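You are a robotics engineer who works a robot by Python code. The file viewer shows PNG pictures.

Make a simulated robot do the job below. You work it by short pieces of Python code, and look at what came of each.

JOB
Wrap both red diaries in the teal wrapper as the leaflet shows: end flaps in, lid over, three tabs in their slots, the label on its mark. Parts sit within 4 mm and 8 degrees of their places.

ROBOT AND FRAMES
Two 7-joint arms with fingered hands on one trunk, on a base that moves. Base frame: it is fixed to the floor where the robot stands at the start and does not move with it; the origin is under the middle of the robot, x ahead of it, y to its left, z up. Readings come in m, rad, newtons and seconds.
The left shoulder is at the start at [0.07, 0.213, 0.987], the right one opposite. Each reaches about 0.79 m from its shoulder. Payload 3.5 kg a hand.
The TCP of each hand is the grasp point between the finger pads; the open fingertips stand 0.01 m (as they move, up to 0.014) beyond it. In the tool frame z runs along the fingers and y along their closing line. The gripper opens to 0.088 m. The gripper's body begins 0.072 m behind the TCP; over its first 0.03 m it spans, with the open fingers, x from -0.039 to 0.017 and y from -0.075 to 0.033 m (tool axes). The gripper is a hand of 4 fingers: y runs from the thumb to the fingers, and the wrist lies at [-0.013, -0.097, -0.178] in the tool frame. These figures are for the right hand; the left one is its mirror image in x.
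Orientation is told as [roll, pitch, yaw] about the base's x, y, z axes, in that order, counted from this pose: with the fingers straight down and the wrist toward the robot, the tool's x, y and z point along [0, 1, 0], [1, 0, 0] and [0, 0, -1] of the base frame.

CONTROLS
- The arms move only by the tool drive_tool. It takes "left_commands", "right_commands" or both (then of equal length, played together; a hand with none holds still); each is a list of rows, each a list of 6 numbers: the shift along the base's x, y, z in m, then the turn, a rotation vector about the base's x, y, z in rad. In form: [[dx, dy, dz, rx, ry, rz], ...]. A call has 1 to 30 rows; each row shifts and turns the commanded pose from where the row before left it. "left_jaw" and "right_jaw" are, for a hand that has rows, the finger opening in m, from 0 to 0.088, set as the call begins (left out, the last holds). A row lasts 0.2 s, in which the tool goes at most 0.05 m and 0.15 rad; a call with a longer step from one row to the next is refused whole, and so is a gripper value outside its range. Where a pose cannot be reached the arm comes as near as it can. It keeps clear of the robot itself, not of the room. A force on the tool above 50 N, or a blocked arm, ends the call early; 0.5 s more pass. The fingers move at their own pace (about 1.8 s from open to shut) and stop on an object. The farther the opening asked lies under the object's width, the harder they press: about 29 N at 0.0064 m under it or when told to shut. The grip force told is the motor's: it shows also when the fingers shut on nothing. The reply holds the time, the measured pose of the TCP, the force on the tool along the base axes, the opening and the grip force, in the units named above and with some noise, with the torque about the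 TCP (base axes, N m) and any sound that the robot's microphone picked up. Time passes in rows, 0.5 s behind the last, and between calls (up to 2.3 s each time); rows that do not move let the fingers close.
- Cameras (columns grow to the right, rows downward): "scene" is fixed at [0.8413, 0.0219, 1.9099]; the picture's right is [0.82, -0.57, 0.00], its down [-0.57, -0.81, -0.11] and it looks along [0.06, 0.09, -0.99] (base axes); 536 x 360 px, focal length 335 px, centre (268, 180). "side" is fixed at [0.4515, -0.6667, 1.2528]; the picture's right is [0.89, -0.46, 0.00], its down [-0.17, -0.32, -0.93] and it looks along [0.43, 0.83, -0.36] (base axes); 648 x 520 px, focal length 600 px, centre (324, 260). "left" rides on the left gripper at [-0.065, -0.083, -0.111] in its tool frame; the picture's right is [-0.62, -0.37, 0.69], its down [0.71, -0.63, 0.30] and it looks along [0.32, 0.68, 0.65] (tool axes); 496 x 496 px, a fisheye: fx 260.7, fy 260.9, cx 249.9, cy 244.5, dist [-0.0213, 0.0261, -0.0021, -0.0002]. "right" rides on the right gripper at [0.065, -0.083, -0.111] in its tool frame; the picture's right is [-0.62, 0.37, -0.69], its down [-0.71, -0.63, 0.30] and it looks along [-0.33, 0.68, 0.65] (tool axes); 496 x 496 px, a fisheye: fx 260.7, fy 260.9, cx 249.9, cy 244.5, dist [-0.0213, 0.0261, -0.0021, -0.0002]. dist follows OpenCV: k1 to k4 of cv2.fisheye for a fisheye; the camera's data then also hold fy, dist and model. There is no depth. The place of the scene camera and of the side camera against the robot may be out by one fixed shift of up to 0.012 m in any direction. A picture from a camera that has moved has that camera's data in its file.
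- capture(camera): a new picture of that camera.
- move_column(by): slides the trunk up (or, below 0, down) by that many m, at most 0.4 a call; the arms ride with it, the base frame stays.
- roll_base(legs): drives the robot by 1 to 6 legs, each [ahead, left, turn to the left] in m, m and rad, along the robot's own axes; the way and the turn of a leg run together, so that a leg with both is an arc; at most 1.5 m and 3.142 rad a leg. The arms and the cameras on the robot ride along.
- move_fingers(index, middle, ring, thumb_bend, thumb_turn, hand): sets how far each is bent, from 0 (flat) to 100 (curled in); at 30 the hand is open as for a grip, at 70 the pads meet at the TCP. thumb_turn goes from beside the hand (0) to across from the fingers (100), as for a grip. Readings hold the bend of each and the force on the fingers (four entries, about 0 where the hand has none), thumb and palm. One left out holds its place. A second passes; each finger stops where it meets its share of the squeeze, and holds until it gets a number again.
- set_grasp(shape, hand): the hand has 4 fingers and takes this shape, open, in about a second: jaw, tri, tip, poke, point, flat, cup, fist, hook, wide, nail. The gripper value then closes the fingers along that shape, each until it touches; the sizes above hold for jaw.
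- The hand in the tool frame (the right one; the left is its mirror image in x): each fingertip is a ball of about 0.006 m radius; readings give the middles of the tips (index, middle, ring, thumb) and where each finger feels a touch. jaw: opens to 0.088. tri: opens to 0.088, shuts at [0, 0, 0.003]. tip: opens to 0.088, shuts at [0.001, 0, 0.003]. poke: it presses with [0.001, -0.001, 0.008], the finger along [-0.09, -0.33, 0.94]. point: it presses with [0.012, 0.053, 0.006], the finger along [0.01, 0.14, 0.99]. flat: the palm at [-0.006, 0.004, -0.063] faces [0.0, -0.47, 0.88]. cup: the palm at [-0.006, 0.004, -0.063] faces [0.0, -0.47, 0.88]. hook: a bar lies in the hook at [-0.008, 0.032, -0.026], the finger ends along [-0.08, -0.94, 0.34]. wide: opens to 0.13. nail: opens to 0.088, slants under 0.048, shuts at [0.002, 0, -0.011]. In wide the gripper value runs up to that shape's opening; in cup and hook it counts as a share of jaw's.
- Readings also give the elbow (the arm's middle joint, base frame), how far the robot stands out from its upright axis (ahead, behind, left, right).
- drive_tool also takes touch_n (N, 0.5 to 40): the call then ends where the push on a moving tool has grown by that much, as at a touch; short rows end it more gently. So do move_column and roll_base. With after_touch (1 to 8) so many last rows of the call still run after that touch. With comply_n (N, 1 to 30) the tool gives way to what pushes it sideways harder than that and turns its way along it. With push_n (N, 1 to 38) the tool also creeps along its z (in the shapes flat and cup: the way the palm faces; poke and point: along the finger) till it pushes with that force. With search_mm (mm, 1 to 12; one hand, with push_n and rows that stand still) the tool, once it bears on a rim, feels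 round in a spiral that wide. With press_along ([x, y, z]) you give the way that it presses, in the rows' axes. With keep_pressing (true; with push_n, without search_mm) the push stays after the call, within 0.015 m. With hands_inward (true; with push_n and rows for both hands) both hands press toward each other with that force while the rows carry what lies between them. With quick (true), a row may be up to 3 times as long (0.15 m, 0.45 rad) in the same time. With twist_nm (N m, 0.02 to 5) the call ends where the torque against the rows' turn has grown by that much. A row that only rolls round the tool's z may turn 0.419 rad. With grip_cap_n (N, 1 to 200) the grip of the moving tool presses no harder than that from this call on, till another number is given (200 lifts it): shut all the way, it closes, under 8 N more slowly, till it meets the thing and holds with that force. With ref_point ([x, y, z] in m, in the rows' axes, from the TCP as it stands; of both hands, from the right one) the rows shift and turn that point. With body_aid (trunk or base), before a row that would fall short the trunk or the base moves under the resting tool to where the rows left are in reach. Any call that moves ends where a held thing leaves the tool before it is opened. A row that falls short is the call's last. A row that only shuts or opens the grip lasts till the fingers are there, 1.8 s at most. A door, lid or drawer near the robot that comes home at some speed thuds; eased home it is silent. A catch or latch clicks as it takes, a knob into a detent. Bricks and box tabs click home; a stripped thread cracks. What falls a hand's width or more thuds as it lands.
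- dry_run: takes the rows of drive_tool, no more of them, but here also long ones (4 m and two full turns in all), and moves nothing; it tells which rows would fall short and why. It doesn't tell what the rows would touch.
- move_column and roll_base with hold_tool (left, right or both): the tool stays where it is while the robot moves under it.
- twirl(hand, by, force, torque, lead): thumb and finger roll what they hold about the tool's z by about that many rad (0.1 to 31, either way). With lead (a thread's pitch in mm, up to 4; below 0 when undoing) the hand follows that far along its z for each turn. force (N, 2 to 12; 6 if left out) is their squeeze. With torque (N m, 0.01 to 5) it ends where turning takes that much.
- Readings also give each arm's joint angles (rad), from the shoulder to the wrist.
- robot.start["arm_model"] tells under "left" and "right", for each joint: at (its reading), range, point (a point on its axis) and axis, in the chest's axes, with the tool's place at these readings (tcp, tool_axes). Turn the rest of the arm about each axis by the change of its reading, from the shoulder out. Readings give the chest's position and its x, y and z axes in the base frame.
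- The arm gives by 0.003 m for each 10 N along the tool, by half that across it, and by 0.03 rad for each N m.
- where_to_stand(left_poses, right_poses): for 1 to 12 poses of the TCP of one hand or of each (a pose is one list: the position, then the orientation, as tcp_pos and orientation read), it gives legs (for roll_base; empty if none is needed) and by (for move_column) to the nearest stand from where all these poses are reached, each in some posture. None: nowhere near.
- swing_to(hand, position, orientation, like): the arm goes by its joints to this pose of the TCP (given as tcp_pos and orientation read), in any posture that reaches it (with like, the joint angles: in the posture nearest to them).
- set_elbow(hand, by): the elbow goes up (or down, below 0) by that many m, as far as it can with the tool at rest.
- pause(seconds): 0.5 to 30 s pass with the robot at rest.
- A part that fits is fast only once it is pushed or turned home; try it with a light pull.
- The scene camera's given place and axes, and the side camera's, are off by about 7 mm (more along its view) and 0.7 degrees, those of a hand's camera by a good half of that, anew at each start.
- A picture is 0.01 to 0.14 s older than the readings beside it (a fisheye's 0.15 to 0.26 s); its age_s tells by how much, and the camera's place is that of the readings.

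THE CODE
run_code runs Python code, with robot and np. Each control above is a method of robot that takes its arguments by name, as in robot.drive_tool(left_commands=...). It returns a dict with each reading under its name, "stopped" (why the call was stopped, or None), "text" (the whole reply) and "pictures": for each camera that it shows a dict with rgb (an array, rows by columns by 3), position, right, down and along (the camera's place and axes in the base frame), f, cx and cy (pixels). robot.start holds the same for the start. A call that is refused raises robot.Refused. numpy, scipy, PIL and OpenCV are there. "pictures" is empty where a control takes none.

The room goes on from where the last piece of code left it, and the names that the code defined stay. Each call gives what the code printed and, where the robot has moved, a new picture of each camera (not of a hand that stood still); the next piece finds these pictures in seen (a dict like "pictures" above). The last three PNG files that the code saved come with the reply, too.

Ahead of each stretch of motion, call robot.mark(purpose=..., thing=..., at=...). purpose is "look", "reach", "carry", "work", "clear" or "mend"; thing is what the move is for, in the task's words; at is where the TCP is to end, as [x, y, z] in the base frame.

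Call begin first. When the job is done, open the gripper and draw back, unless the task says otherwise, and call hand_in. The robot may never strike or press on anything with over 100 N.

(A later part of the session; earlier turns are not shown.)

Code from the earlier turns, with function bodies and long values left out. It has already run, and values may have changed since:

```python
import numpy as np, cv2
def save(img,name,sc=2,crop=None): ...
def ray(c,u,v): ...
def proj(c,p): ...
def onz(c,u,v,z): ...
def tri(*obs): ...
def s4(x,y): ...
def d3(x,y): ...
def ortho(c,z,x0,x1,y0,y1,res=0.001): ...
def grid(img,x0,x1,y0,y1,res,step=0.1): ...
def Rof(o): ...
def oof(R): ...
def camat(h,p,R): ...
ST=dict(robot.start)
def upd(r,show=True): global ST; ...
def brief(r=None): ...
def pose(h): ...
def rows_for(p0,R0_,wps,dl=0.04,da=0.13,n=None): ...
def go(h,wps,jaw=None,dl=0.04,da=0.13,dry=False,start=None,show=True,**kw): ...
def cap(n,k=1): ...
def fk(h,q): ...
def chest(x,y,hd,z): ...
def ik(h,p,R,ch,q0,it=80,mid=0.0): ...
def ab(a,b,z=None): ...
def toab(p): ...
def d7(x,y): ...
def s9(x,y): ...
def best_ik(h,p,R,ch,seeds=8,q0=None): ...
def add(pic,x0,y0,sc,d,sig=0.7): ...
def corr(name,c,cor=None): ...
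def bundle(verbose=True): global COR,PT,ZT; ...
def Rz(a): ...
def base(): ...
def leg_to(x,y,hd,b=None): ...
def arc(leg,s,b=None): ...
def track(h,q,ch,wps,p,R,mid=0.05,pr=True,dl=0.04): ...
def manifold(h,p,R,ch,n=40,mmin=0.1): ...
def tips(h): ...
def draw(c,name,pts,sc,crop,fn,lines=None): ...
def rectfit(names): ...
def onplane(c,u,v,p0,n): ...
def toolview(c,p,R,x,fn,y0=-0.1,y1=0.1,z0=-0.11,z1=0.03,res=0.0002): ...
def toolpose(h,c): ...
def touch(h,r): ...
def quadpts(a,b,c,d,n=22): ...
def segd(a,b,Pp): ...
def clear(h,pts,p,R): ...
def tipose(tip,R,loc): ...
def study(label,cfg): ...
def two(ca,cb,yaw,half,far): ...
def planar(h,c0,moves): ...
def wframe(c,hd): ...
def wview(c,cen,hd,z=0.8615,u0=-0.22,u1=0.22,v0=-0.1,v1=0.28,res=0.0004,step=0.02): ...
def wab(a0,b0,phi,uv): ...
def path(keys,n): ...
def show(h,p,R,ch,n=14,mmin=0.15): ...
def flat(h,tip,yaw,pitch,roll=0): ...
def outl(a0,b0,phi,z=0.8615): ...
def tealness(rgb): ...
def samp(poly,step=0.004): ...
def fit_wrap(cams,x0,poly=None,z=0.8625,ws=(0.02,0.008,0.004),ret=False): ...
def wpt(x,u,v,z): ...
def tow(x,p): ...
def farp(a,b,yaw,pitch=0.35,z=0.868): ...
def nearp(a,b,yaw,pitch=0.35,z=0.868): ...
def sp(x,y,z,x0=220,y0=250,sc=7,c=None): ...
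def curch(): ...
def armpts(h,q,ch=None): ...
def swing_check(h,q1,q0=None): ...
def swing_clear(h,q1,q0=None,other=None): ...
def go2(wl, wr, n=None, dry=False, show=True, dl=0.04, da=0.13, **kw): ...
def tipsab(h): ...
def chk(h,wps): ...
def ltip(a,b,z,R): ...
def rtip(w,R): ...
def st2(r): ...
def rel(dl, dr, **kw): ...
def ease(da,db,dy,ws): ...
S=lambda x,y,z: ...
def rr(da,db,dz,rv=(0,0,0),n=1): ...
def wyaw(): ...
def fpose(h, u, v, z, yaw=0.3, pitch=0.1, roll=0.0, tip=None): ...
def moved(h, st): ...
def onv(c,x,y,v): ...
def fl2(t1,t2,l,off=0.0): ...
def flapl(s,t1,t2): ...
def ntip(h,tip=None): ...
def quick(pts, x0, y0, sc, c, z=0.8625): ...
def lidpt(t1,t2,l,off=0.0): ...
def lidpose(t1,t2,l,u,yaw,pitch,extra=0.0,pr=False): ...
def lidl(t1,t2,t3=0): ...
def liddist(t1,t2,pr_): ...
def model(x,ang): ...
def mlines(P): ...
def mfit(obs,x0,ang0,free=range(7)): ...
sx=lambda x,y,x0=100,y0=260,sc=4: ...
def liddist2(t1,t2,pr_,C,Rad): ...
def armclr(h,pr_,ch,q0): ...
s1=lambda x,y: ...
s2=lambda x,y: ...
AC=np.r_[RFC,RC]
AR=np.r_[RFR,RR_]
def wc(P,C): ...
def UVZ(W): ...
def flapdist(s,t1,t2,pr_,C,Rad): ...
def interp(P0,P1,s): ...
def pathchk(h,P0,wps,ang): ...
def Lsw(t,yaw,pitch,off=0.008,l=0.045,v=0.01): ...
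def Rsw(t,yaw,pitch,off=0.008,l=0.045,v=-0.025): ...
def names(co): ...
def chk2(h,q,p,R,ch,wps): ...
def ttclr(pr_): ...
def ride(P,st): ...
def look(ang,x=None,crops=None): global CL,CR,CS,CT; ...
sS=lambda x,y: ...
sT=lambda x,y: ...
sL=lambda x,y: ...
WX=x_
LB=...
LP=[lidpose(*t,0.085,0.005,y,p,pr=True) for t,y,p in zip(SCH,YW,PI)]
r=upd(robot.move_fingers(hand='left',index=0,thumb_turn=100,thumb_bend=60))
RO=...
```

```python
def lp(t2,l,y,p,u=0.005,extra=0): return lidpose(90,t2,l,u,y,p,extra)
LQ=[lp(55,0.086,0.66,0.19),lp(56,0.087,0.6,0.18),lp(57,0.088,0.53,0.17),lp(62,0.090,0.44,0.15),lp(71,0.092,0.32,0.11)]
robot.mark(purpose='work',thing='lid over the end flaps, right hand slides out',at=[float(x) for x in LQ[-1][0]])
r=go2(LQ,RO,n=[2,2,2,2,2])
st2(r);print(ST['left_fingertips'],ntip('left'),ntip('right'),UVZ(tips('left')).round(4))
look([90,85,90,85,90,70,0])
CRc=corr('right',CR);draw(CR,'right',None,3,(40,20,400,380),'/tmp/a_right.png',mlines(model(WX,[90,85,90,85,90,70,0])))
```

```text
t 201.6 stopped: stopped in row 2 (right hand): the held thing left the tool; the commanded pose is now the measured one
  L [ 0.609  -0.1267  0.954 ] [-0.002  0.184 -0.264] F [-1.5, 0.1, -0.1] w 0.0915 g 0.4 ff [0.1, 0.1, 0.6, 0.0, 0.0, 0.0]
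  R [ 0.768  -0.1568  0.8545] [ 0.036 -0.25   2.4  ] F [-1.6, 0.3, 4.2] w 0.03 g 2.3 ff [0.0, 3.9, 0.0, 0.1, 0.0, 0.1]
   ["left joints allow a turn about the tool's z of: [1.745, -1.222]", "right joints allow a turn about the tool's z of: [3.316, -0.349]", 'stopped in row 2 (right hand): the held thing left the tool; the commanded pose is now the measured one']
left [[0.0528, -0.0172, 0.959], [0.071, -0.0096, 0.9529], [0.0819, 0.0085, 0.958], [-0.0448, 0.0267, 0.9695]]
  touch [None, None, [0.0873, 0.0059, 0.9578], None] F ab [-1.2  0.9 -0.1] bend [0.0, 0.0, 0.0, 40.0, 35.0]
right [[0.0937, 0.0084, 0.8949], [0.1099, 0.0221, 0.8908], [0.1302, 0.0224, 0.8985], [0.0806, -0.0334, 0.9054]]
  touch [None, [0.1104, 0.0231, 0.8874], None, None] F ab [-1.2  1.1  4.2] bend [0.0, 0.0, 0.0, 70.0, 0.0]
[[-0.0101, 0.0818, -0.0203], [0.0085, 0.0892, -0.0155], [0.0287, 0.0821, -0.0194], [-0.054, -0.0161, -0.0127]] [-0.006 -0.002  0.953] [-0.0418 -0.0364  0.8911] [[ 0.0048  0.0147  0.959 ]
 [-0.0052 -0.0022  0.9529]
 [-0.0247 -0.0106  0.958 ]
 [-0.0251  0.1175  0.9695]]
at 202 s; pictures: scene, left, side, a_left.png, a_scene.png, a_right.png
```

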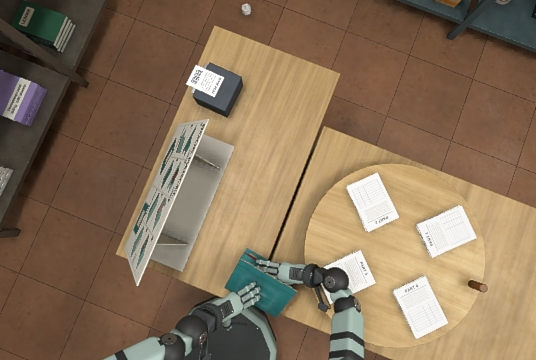

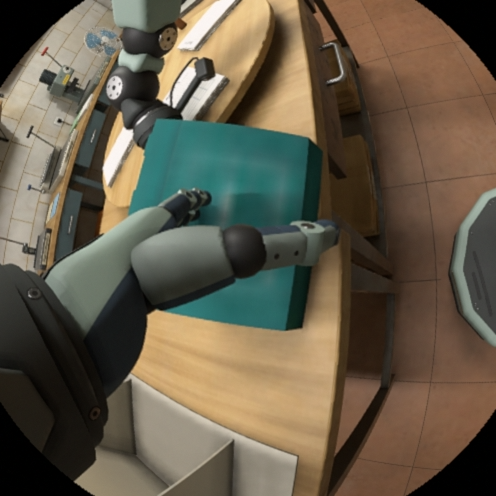

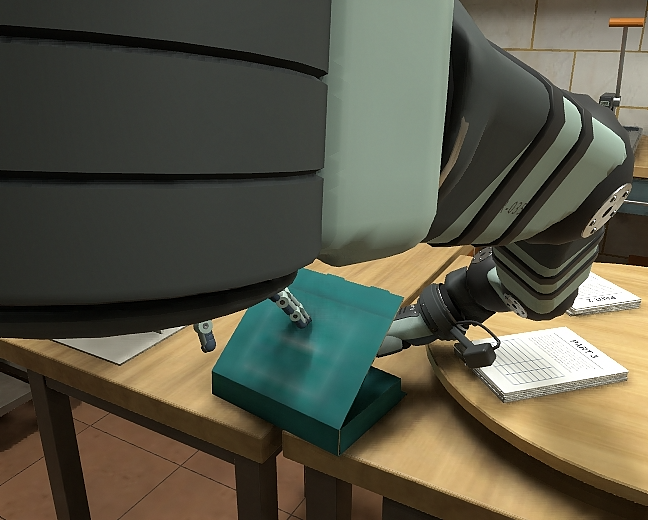

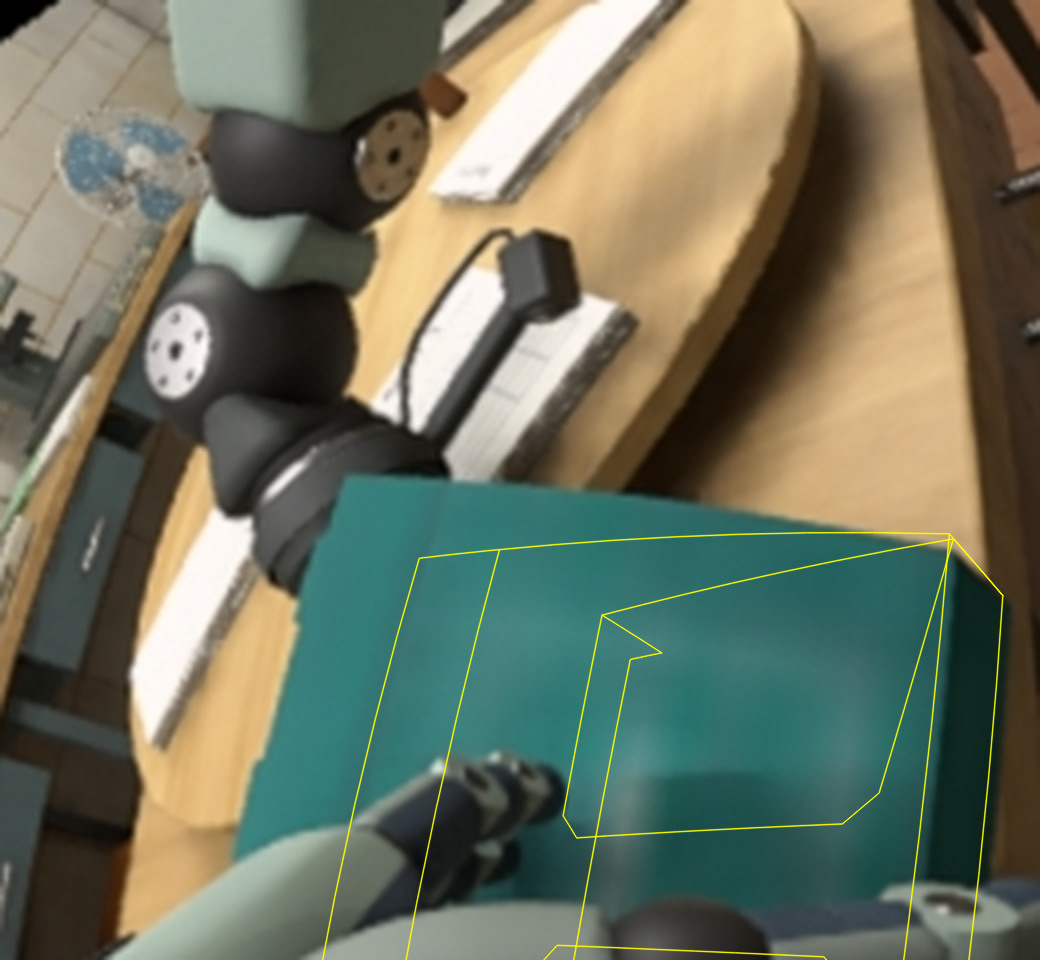

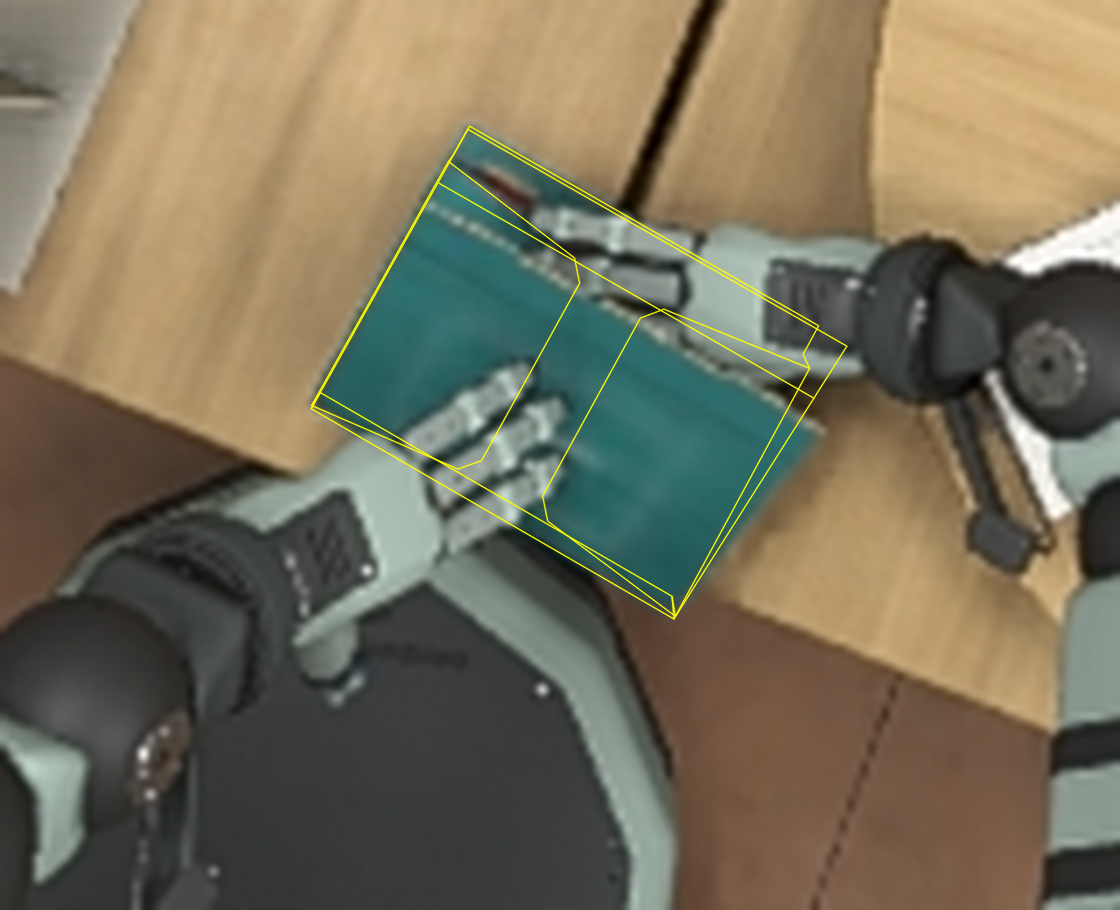

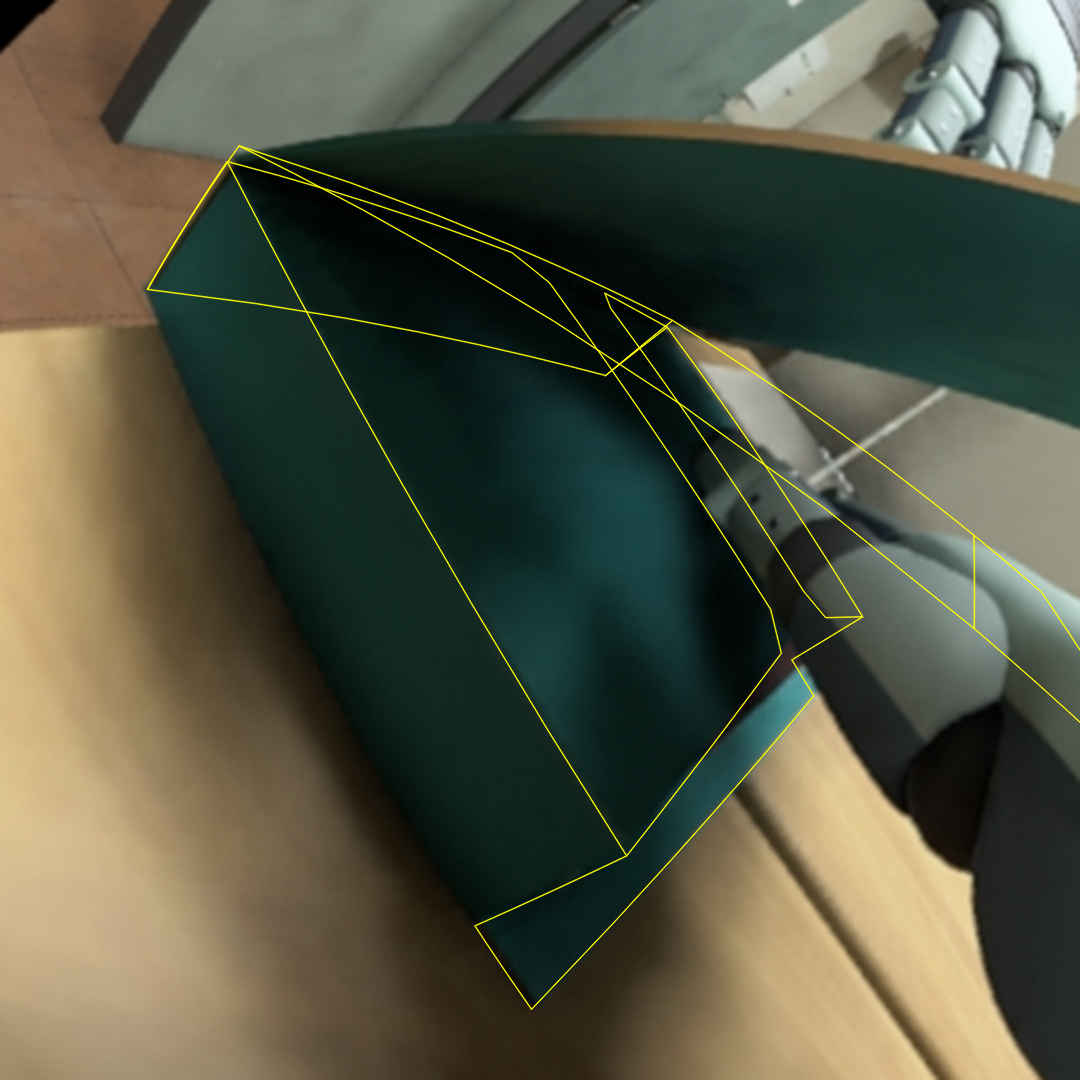

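```python
r=go2(LQ,RO,n=[2,2,2,2,2],right_jaw=0.088)
st2(r);print(ST['left_fingertips'],ntip('left'),ntip('right'),UVZ(tips('left')).round(4))
def look(ang,x=None,which=('side','right','scene')):
    global CS,CL,CR,CT
    x=WX if x is None else x
    CS,CL,CR,CT=cap('side',2),cap('left',2),cap('right',2),cap('scene',3)
    L=mlines(model(x,ang))
    if 'side' in which: draw(CS,'side',None,4,(130,270,450,480),'/tmp/a_side.png',L)
    if 'left' in which: draw(CL,'left',None,3,(60,40,420,400),'/tmp/a_left.png',L)
    if 'right' in which: draw(CR,'right',None,3,(60,20,420,380),'/tmp/a_right.png',L)
    if 'scene' in which: draw(CT,'scene',None,7,(180,230,340,360),'/tmp/a_scene.png',L)
look([90,85,90,85,90,70,0])
```

```text
t 204.5 stopped: None
  L [ 0.6318 -0.1527  0.9249] [0.002 0.11  0.119] F [-0.4, -0.6, 1.0] w 0.0896 g 0.5 ff [0.0, 0.8, 0.0, 0.0, 0.1, 0.1]
  R [ 0.8221 -0.3184  0.9116] [0.006 0.011 2.034] F [0.4, -0.5, 0.1] w 0.0805 g 0.0 ff [0.1, 0.1, 0.0, 0.1, 0.0, 0.0]
   ["left joints allow a turn about the tool's z of: [1.92, -0.873]", "right joints allow a turn about the tool's z of: [5.061, -2.618]"]
left [[0.0796, -0.0281, 0.9361], [0.094, -0.0145, 0.9305], [0.097, 0.0065, 0.9352], [-0.0232, -0.008, 0.931]]
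  touch [None, [0.0949, -0.0149, 0.9269], None, None] F ab [-0.7 -0.3  1. ] bend [0.0, 0.0, 0.0, 39.0, 52.0]
right [[0.0768, -0.1432, 0.9315], [0.0968, -0.137, 0.9269], [0.1148, -0.1458, 0.9302], [0.0495, -0.1735, 0.9506]]
  touch [] F ab [ 0.1 -0.6  0.1] bend [0.0, 0.0, 0.0, 70.0, 0.0]
[[-0.0101, 0.0818, -0.0203], [0.0085, 0.0892, -0.0155], [0.0287, 0.0821, -0.0194], [-0.0379, -0.018, -0.0042]] [-0.0042 -0.0252  0.9306] [ 0.1181 -0.0456  0.9261] [[ 0.0119 -0.0133  0.9361]
 [-0.0036 -0.0257  0.9305]
 [-0.0248 -0.0258  0.9352]
 [ 0.0062  0.0913  0.931 ]]
at 204 s; pictures: scene, right, left, side, a_side.png, a_right.png, a_scene.png
```

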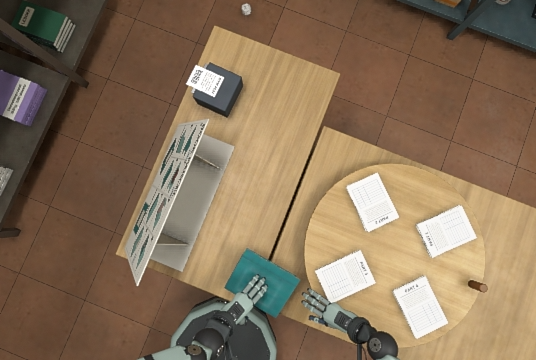

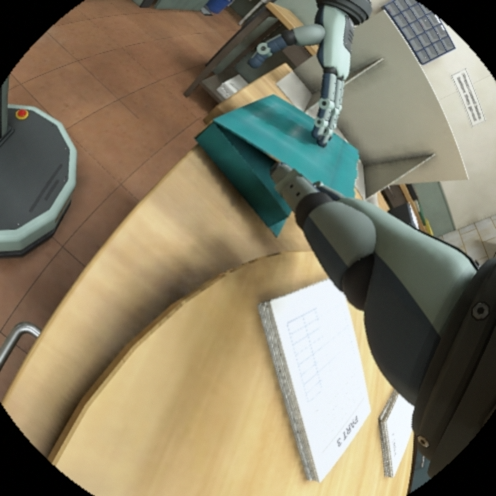

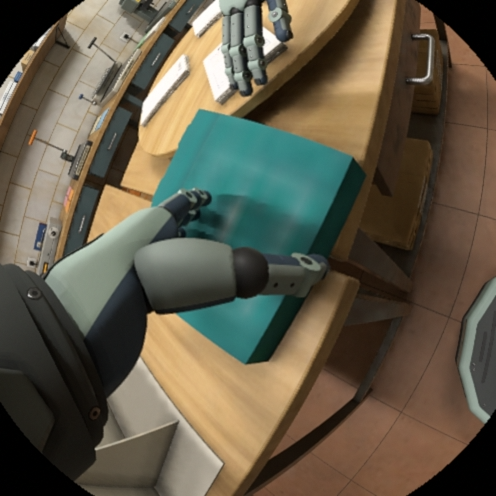

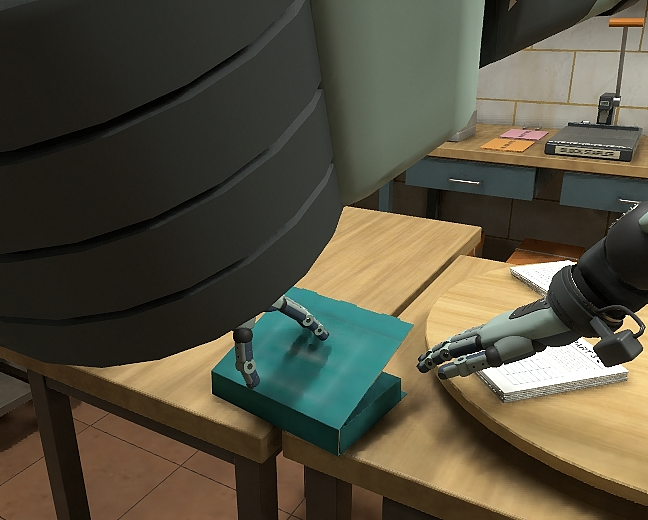

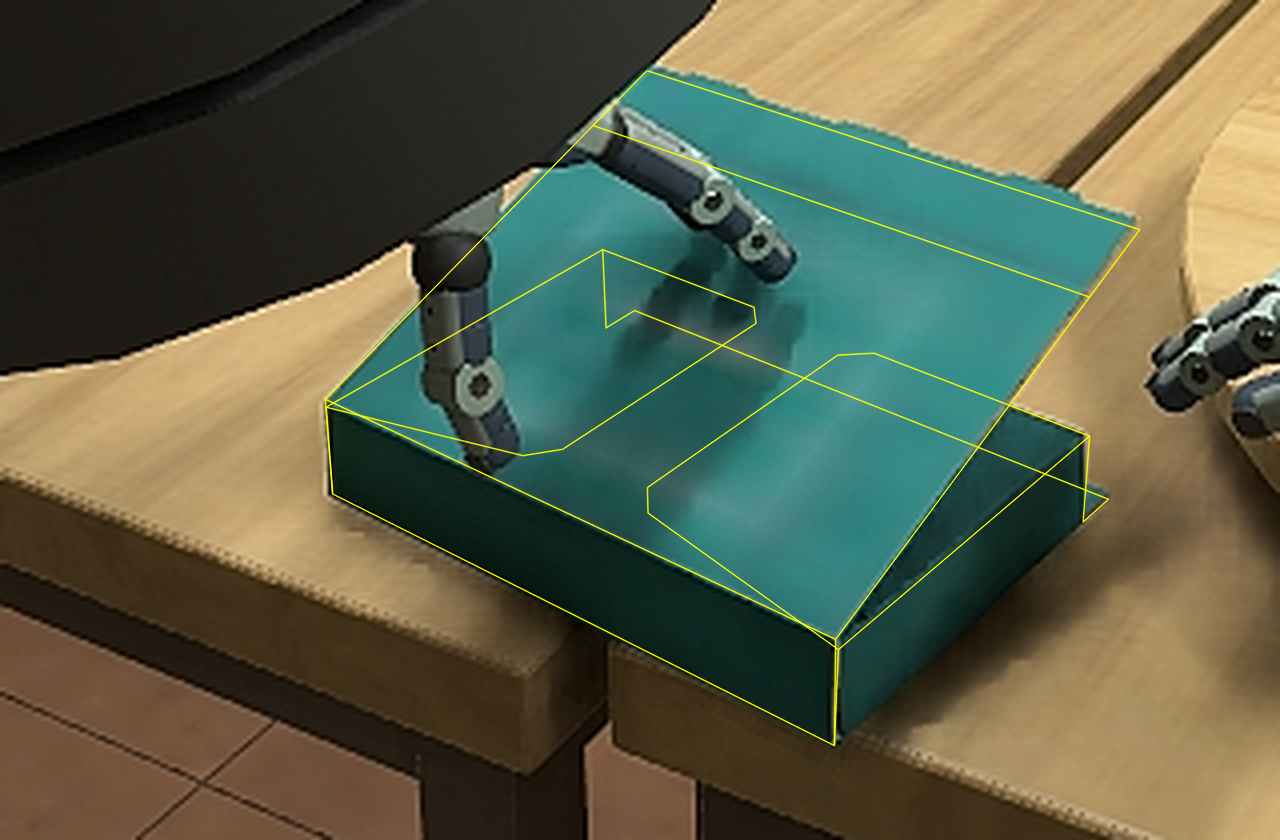

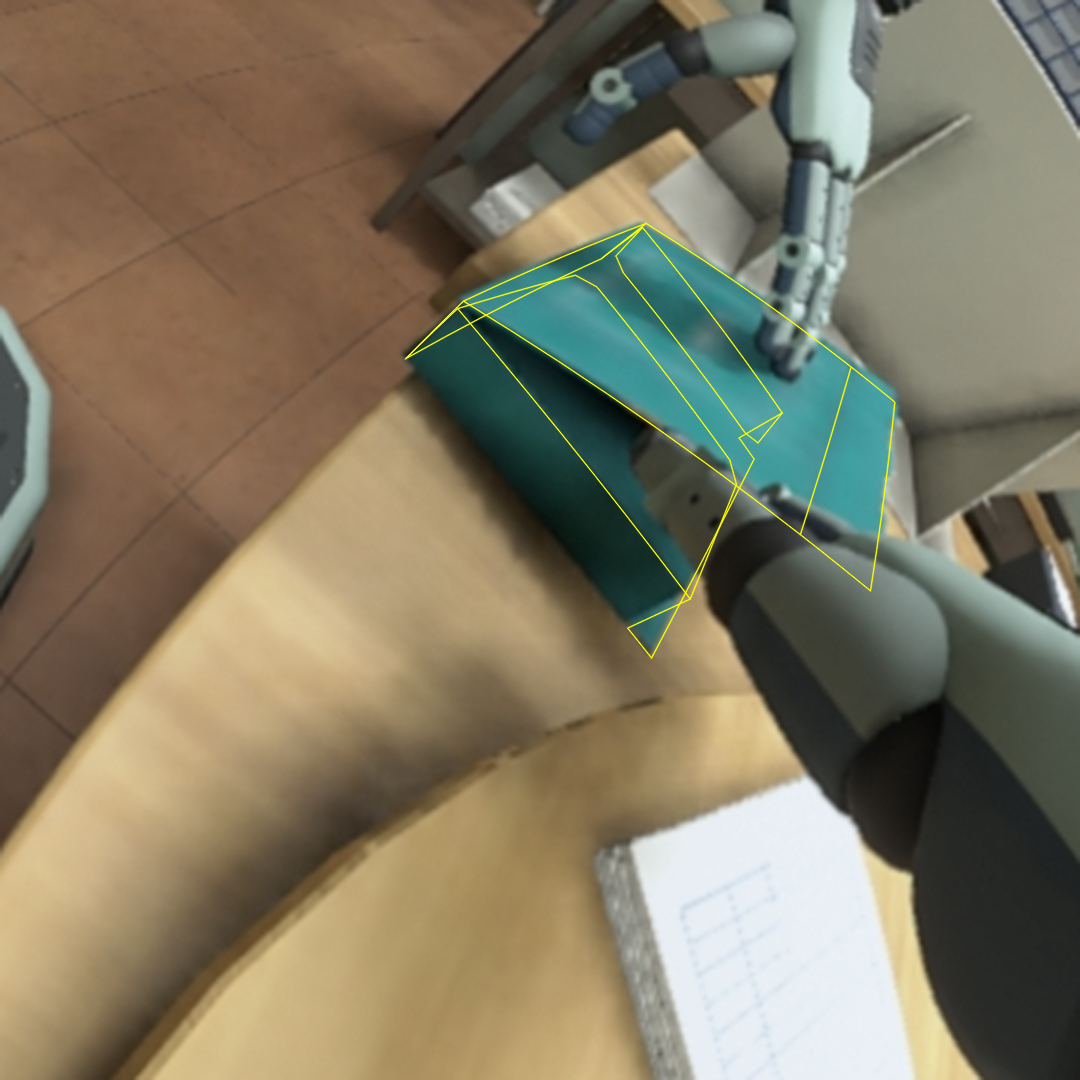

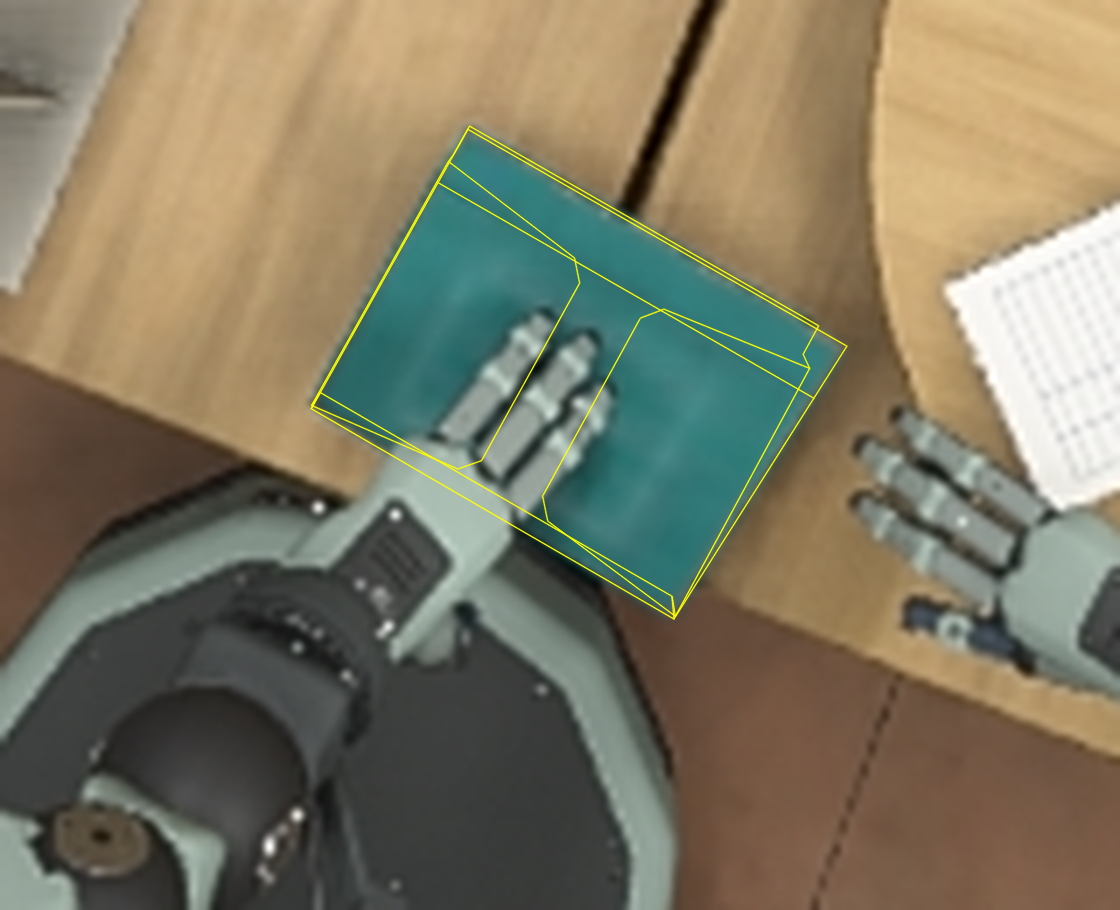

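```python
I40=np.array([-0.005,0.038,0.004])
def hk(v,z,u=0.0,yaw=1.15,pitch=0.1,roll=0.1,tip=None): return fpose('right',u,v,z,yaw,pitch,roll,tip=I40 if tip is None else tip)
LF=[fpose('left',0.004,-0.031,0.918,0.28,0.05),fpose('left',0.004,-0.0345,0.908,0.25,0.0),fpose('left',0.004,-0.036,0.9025,0.25,-0.03)]
RF=[fpose('right',0.112,-0.065,0.948,1.45,0.04,0.03),hk(-0.075,0.932,0.08,1.3,0.07,0.07),hk(-0.081,0.922)]
LC2=np.r_[AC[:10]*[-1,1,1],[[-0.038,-0.018,-0.004],[-0.03,-0.025,-0.03],[-0.02,-0.025,-0.06]],AC[13:]*[-1,1,1]];LR2=np.r_[AR[:10],[0.008,0.011,0.016],AR[13:]]
RC2=np.r_[[[0.005,0.038,0.004],[0.007,0.048,-0.014],[0.009,0.048,-0.038]],AC[3:]];RR2=np.r_[[0.007,0.009,0.01],AR[3:]]
def hh(L,Rr):
    A=L[0]+LC2@L[1].T;B=Rr[0]+RC2@Rr[1].T;Dm=np.linalg.norm(A[:,None]-B[None],axis=2)-LR2[:,None]-RR2[None];i=np.unravel_index(Dm.argmin(),Dm.shape);return Dm.min().round(3),int(i[0]),int(i[1])
for L,Rr,b in zip(LF,RF,(12,6,2)): print(hh(L,Rr),liddist2(90,90-b,Rr,AC,AR),ttclr(Rr))
for v,z in [(-0.081,0.90),(-0.082,0.885),(-0.069,0.874)]:
    for roll in (0.1,-0.1):
        w=hk(v,z,roll=roll);print(v,z,roll,hh(LF[-1],w),ttclr(w),UVZ(w[0]+RC2[[0,1,4,7,10,15]]@w[1].T).round(3).tolist())
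chk2('right',np.array(ST['right_joint angles']),*pose('right'),curch(),RF+[hk(-0.082,0.885),hk(-0.069,0.874)])
go2(LF+[None,None],RF+[hk(-0.082,0.885),hk(-0.069,0.874)],dry=True)
```

```text
(np.float64(0.103), 0, 4) (np.float64(0.030127894189996847), np.int64(4)) (np.float64(0.03), np.int64(7))
(np.float64(0.072), 1, 10) (np.float64(0.03367504142527123), np.int64(4)) (np.float64(0.041), np.int64(7))
(np.float64(0.034), 4, 0) (np.float64(0.032994595541937094), np.int64(0)) (np.float64(0.08), np.int64(9))
-0.081 0.9 0.1 (np.float64(0.031), 8, 10) (np.float64(0.07), np.int64(9)) [[-0.0, -0.081, 0.9], [-0.011, -0.086, 0.917], [-0.042, -0.117, 0.914], [-0.028, -0.132, 0.916], [-0.022, -0.064, 0.945], [0.082, 0.011, 1.038]]
-0.081 0.9 -0.1 (np.float64(0.021), 8, 10) (np.float64(0.08), np.int64(9)) [[-0.0, -0.081, 0.9], [-0.012, -0.082, 0.917], [-0.044, -0.113, 0.916], [-0.031, -0.128, 0.923], [-0.025, -0.056, 0.939], [0.074, 0.034, 1.025]]
-0.082 0.885 0.1 (np.float64(0.021), 7, 10) (np.float64(0.064), np.int64(9)) [[0.0, -0.082, 0.885], [-0.011, -0.087, 0.902], [-0.042, -0.118, 0.899], [-0.028, -0.133, 0.901], [-0.022, -0.065, 0.93], [0.082, 0.01, 1.023]]
-0.082 0.885 -0.1 (np.float64(0.011), 7, 10) (np.float64(0.074), np.int64(9)) [[0.0, -0.082, 0.885], [-0.012, -0.083, 0.902], [-0.044, -0.114, 0.901], [-0.031, -0.129, 0.908], [-0.025, -0.057, 0.924], [0.074, 0.033, 1.01]]
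-0.069 0.874 0.1 (np.float64(0.004), 7, 10) (np.float64(0.065), np.int64(14)) [[0.0, -0.069, 0.874], [-0.011, -0.074, 0.891], [-0.042, -0.105, 0.888], [-0.028, -0.12, 0.89], [-0.022, -0.052, 0.919], [0.082, 0.023, 1.012]]
-0.069 0.874 -0.1 (np.float64(-0.006), 7, 10) (np.float64(0.078), np.int64(9)) [[0.0, -0.069, 0.874], [-0.012, -0.07, 0.891], [-0.044, -0.101, 0.89], [-0.031, -0.116, 0.897], [-0.025, -0.044, 0.913], [0.074, 0.046, 0.999]]
 err 0.0000 [ 2.2   0.63 -0.21  1.63 -0.49 -0.49 -1.46] clr 0.410 wr-sh 0.441 elbow [-0.086 -0.324  1.354]
 err 0.0000 [ 2.11  0.49 -0.    1.56 -0.36 -0.4  -1.17] clr 0.341 wr-sh 0.458 elbow [-0.066 -0.279  1.348]
 err 0.0000 [ 2.03  0.34  0.16  1.5  -0.23 -0.29 -0.91] clr 0.268 wr-sh 0.469 elbow [-0.053 -0.229  1.338]
 err 0.0000 [ 1.92  0.34  0.17  1.43 -0.25 -0.26 -0.92] clr 0.258 wr-sh 0.481 elbow [-0.044 -0.225  1.308]
 err 0.0000 [ 1.91  0.33  0.17  1.48 -0.25 -0.21 -0.94] clr 0.250 wr-sh 0.473 elbow [-0.043 -0.224  1.306]
10 every row is in reach
left fingertips at the last pose, as now bent (base frame): [[0.725, -0.148, 0.908], [0.729, -0.128, 0.903], [0.719, -0.111, 0.907], [0.634, -0.195, 0.888]]
right fingertips at the last pose, as now bent (base frame): [[0.758, -0.073, 0.895], [0.776, -0.065, 0.889], [0.796, -0.072, 0.89], [0.736, -0.106, 0.919]]
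at 204 s; pictures: scene, side
```

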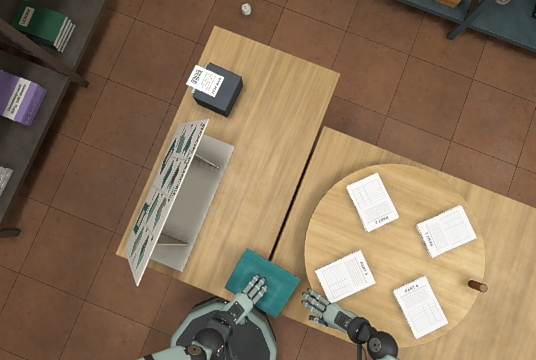

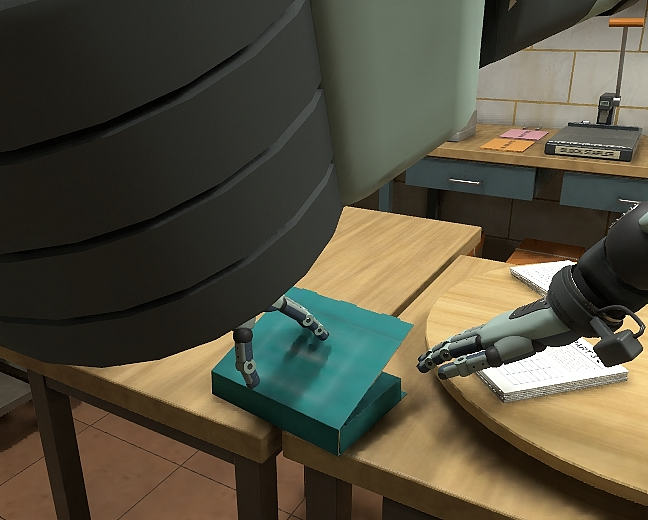

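```python
def hk(v,z,u=0.01,yaw=1.15,pitch=0.1,roll=0.22,tip=None): return fpose('right',u,v,z,yaw,pitch,roll,tip=I40 if tip is None else tip)
RF=[fpose('right',0.112,-0.065,0.948,1.45,0.04,0.05),hk(-0.075,0.932,0.085,1.3,0.07,0.13),hk(-0.081,0.918)]
print(hh(LF[-1],hk(-0.069,0.874)))
robot.mark(purpose='work',thing='lid down; right finger over the front wall',at=[float(x) for x in RF[-1][0]])
r=go2(LF,RF,n=[2,3,3])
st2(r);print(ST['left_fingertips'])
r=upd(robot.move_fingers(hand='right',index=40))
st2(r);print(ST['left_fingertips'],ST['right_fingertips']);print(UVZ(tips('left')).round(4),UVZ(tips('right')).round(4))
look([90,89,90,89,90,88,0])
```

```text
(np.float64(0.011), 4, 10)
t 206.7 stopped: None
  L [ 0.6448 -0.1547  0.8833] [ 0.    -0.029  0.191] F [0.4, 0.3, 0.9] w 0.0887 g 0.7 ff [0.0, 0.6, 0.0, 0.0, 0.1, 0.0]
  R [ 0.7842 -0.1588  0.9264] [0.212 0.1   1.598] F [-0.4, 0.4, 0.3] w 0.0805 g 0.0 ff [0.1, 0.1, 0.0, 0.0, 0.1, 0.0]
   ["left joints allow a turn about the tool's z of: [2.094, -0.873]", "right joints allow a turn about the tool's z of: [2.269, -0.873]"]
left [[0.0903, -0.0309, 0.906], [0.1042, -0.0161, 0.9027], [0.1054, 0.0049, 0.9051], [-0.0082, -0.0079, 0.8822]]
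  touch [None, [0.1054, -0.0162, 0.8982], None, None] F ab [0.5 0.  0.9] bend [0.0, 0.0, 0.0, 39.0, 64.0]
right [[0.1719, 0.0026, 0.9406], [0.1911, -0.0002, 0.9315], [0.2038, -0.016, 0.9315], [0.1392, -0.0136, 0.967]]
  touch [] F ab [-0.1  0.6  0.3] bend [0.0, 0.0, 0.0, 70.0, 0.0]
[[-0.0101, 0.0818, -0.0203], [0.0088, 0.089, -0.0168], [0.0287, 0.0821, -0.0194], [-0.0263, -0.0187, 0.0006]]
t 208.0 stopped: None
  L [ 0.6448 -0.1543  0.8834] [-0.002 -0.029  0.191] F [-0.7, 0.1, 0.9] w 0.0948 g 0.2 ff [0.0, 0.6, 0.0, 0.0, 0.0, 0.0]
  R [ 0.7842 -0.1586  0.9264] [0.214 0.099 1.601] F [0.8, 0.4, 0.1] w 0.0364 g 0.1 ff [0.0, 0.0, 0.0, 0.1, 0.0, 0.0]
left [[0.0905, -0.0305, 0.9061], [0.1045, -0.0158, 0.9028], [0.1056, 0.0053, 0.9051], [-0.0033, 0.0197, 0.8785]]
  touch [None, [0.1062, -0.016, 0.898], None, None] F ab [-0.5  0.5  0.9] bend [0.0, 0.0, 0.0, 32.0, 100.0]
right [[0.15, -0.033, 0.9202], [0.191, 0.0002, 0.9316], [0.2038, -0.0156, 0.9315], [0.1392, -0.0135, 0.9671]]
  touch [] F ab [ 0.9 -0.1  0.1] bend [38.0, 0.0, 0.0, 71.0, 6.0]
[[-0.0101, 0.0818, -0.0203], [0.0088, 0.089, -0.0168], [0.0287, 0.0821, -0.0194], [0.0007, -0.0248, 0.0042]] [[0.0049, 0.041, 0.0033], [-0.0088, 0.0893, -0.0163], [-0.0277, 0.0826, -0.0197], [0.034, 0.0472, -0.0393]]
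[[ 0.0127 -0.0245  0.9061]
 [-0.0038 -0.0363  0.9028]
 [-0.0248 -0.0344  0.9051]
 [-0.024   0.0754  0.8785]] [[ 0.0068 -0.0838  0.9202]
 [-0.0317 -0.1197  0.9316]
 [-0.0178 -0.1346  0.9315]
 [-0.0109 -0.0703  0.9671]]
at 208 s; pictures: scene, right, left, side, a_side.png, a_right.png, a_scene.png
```

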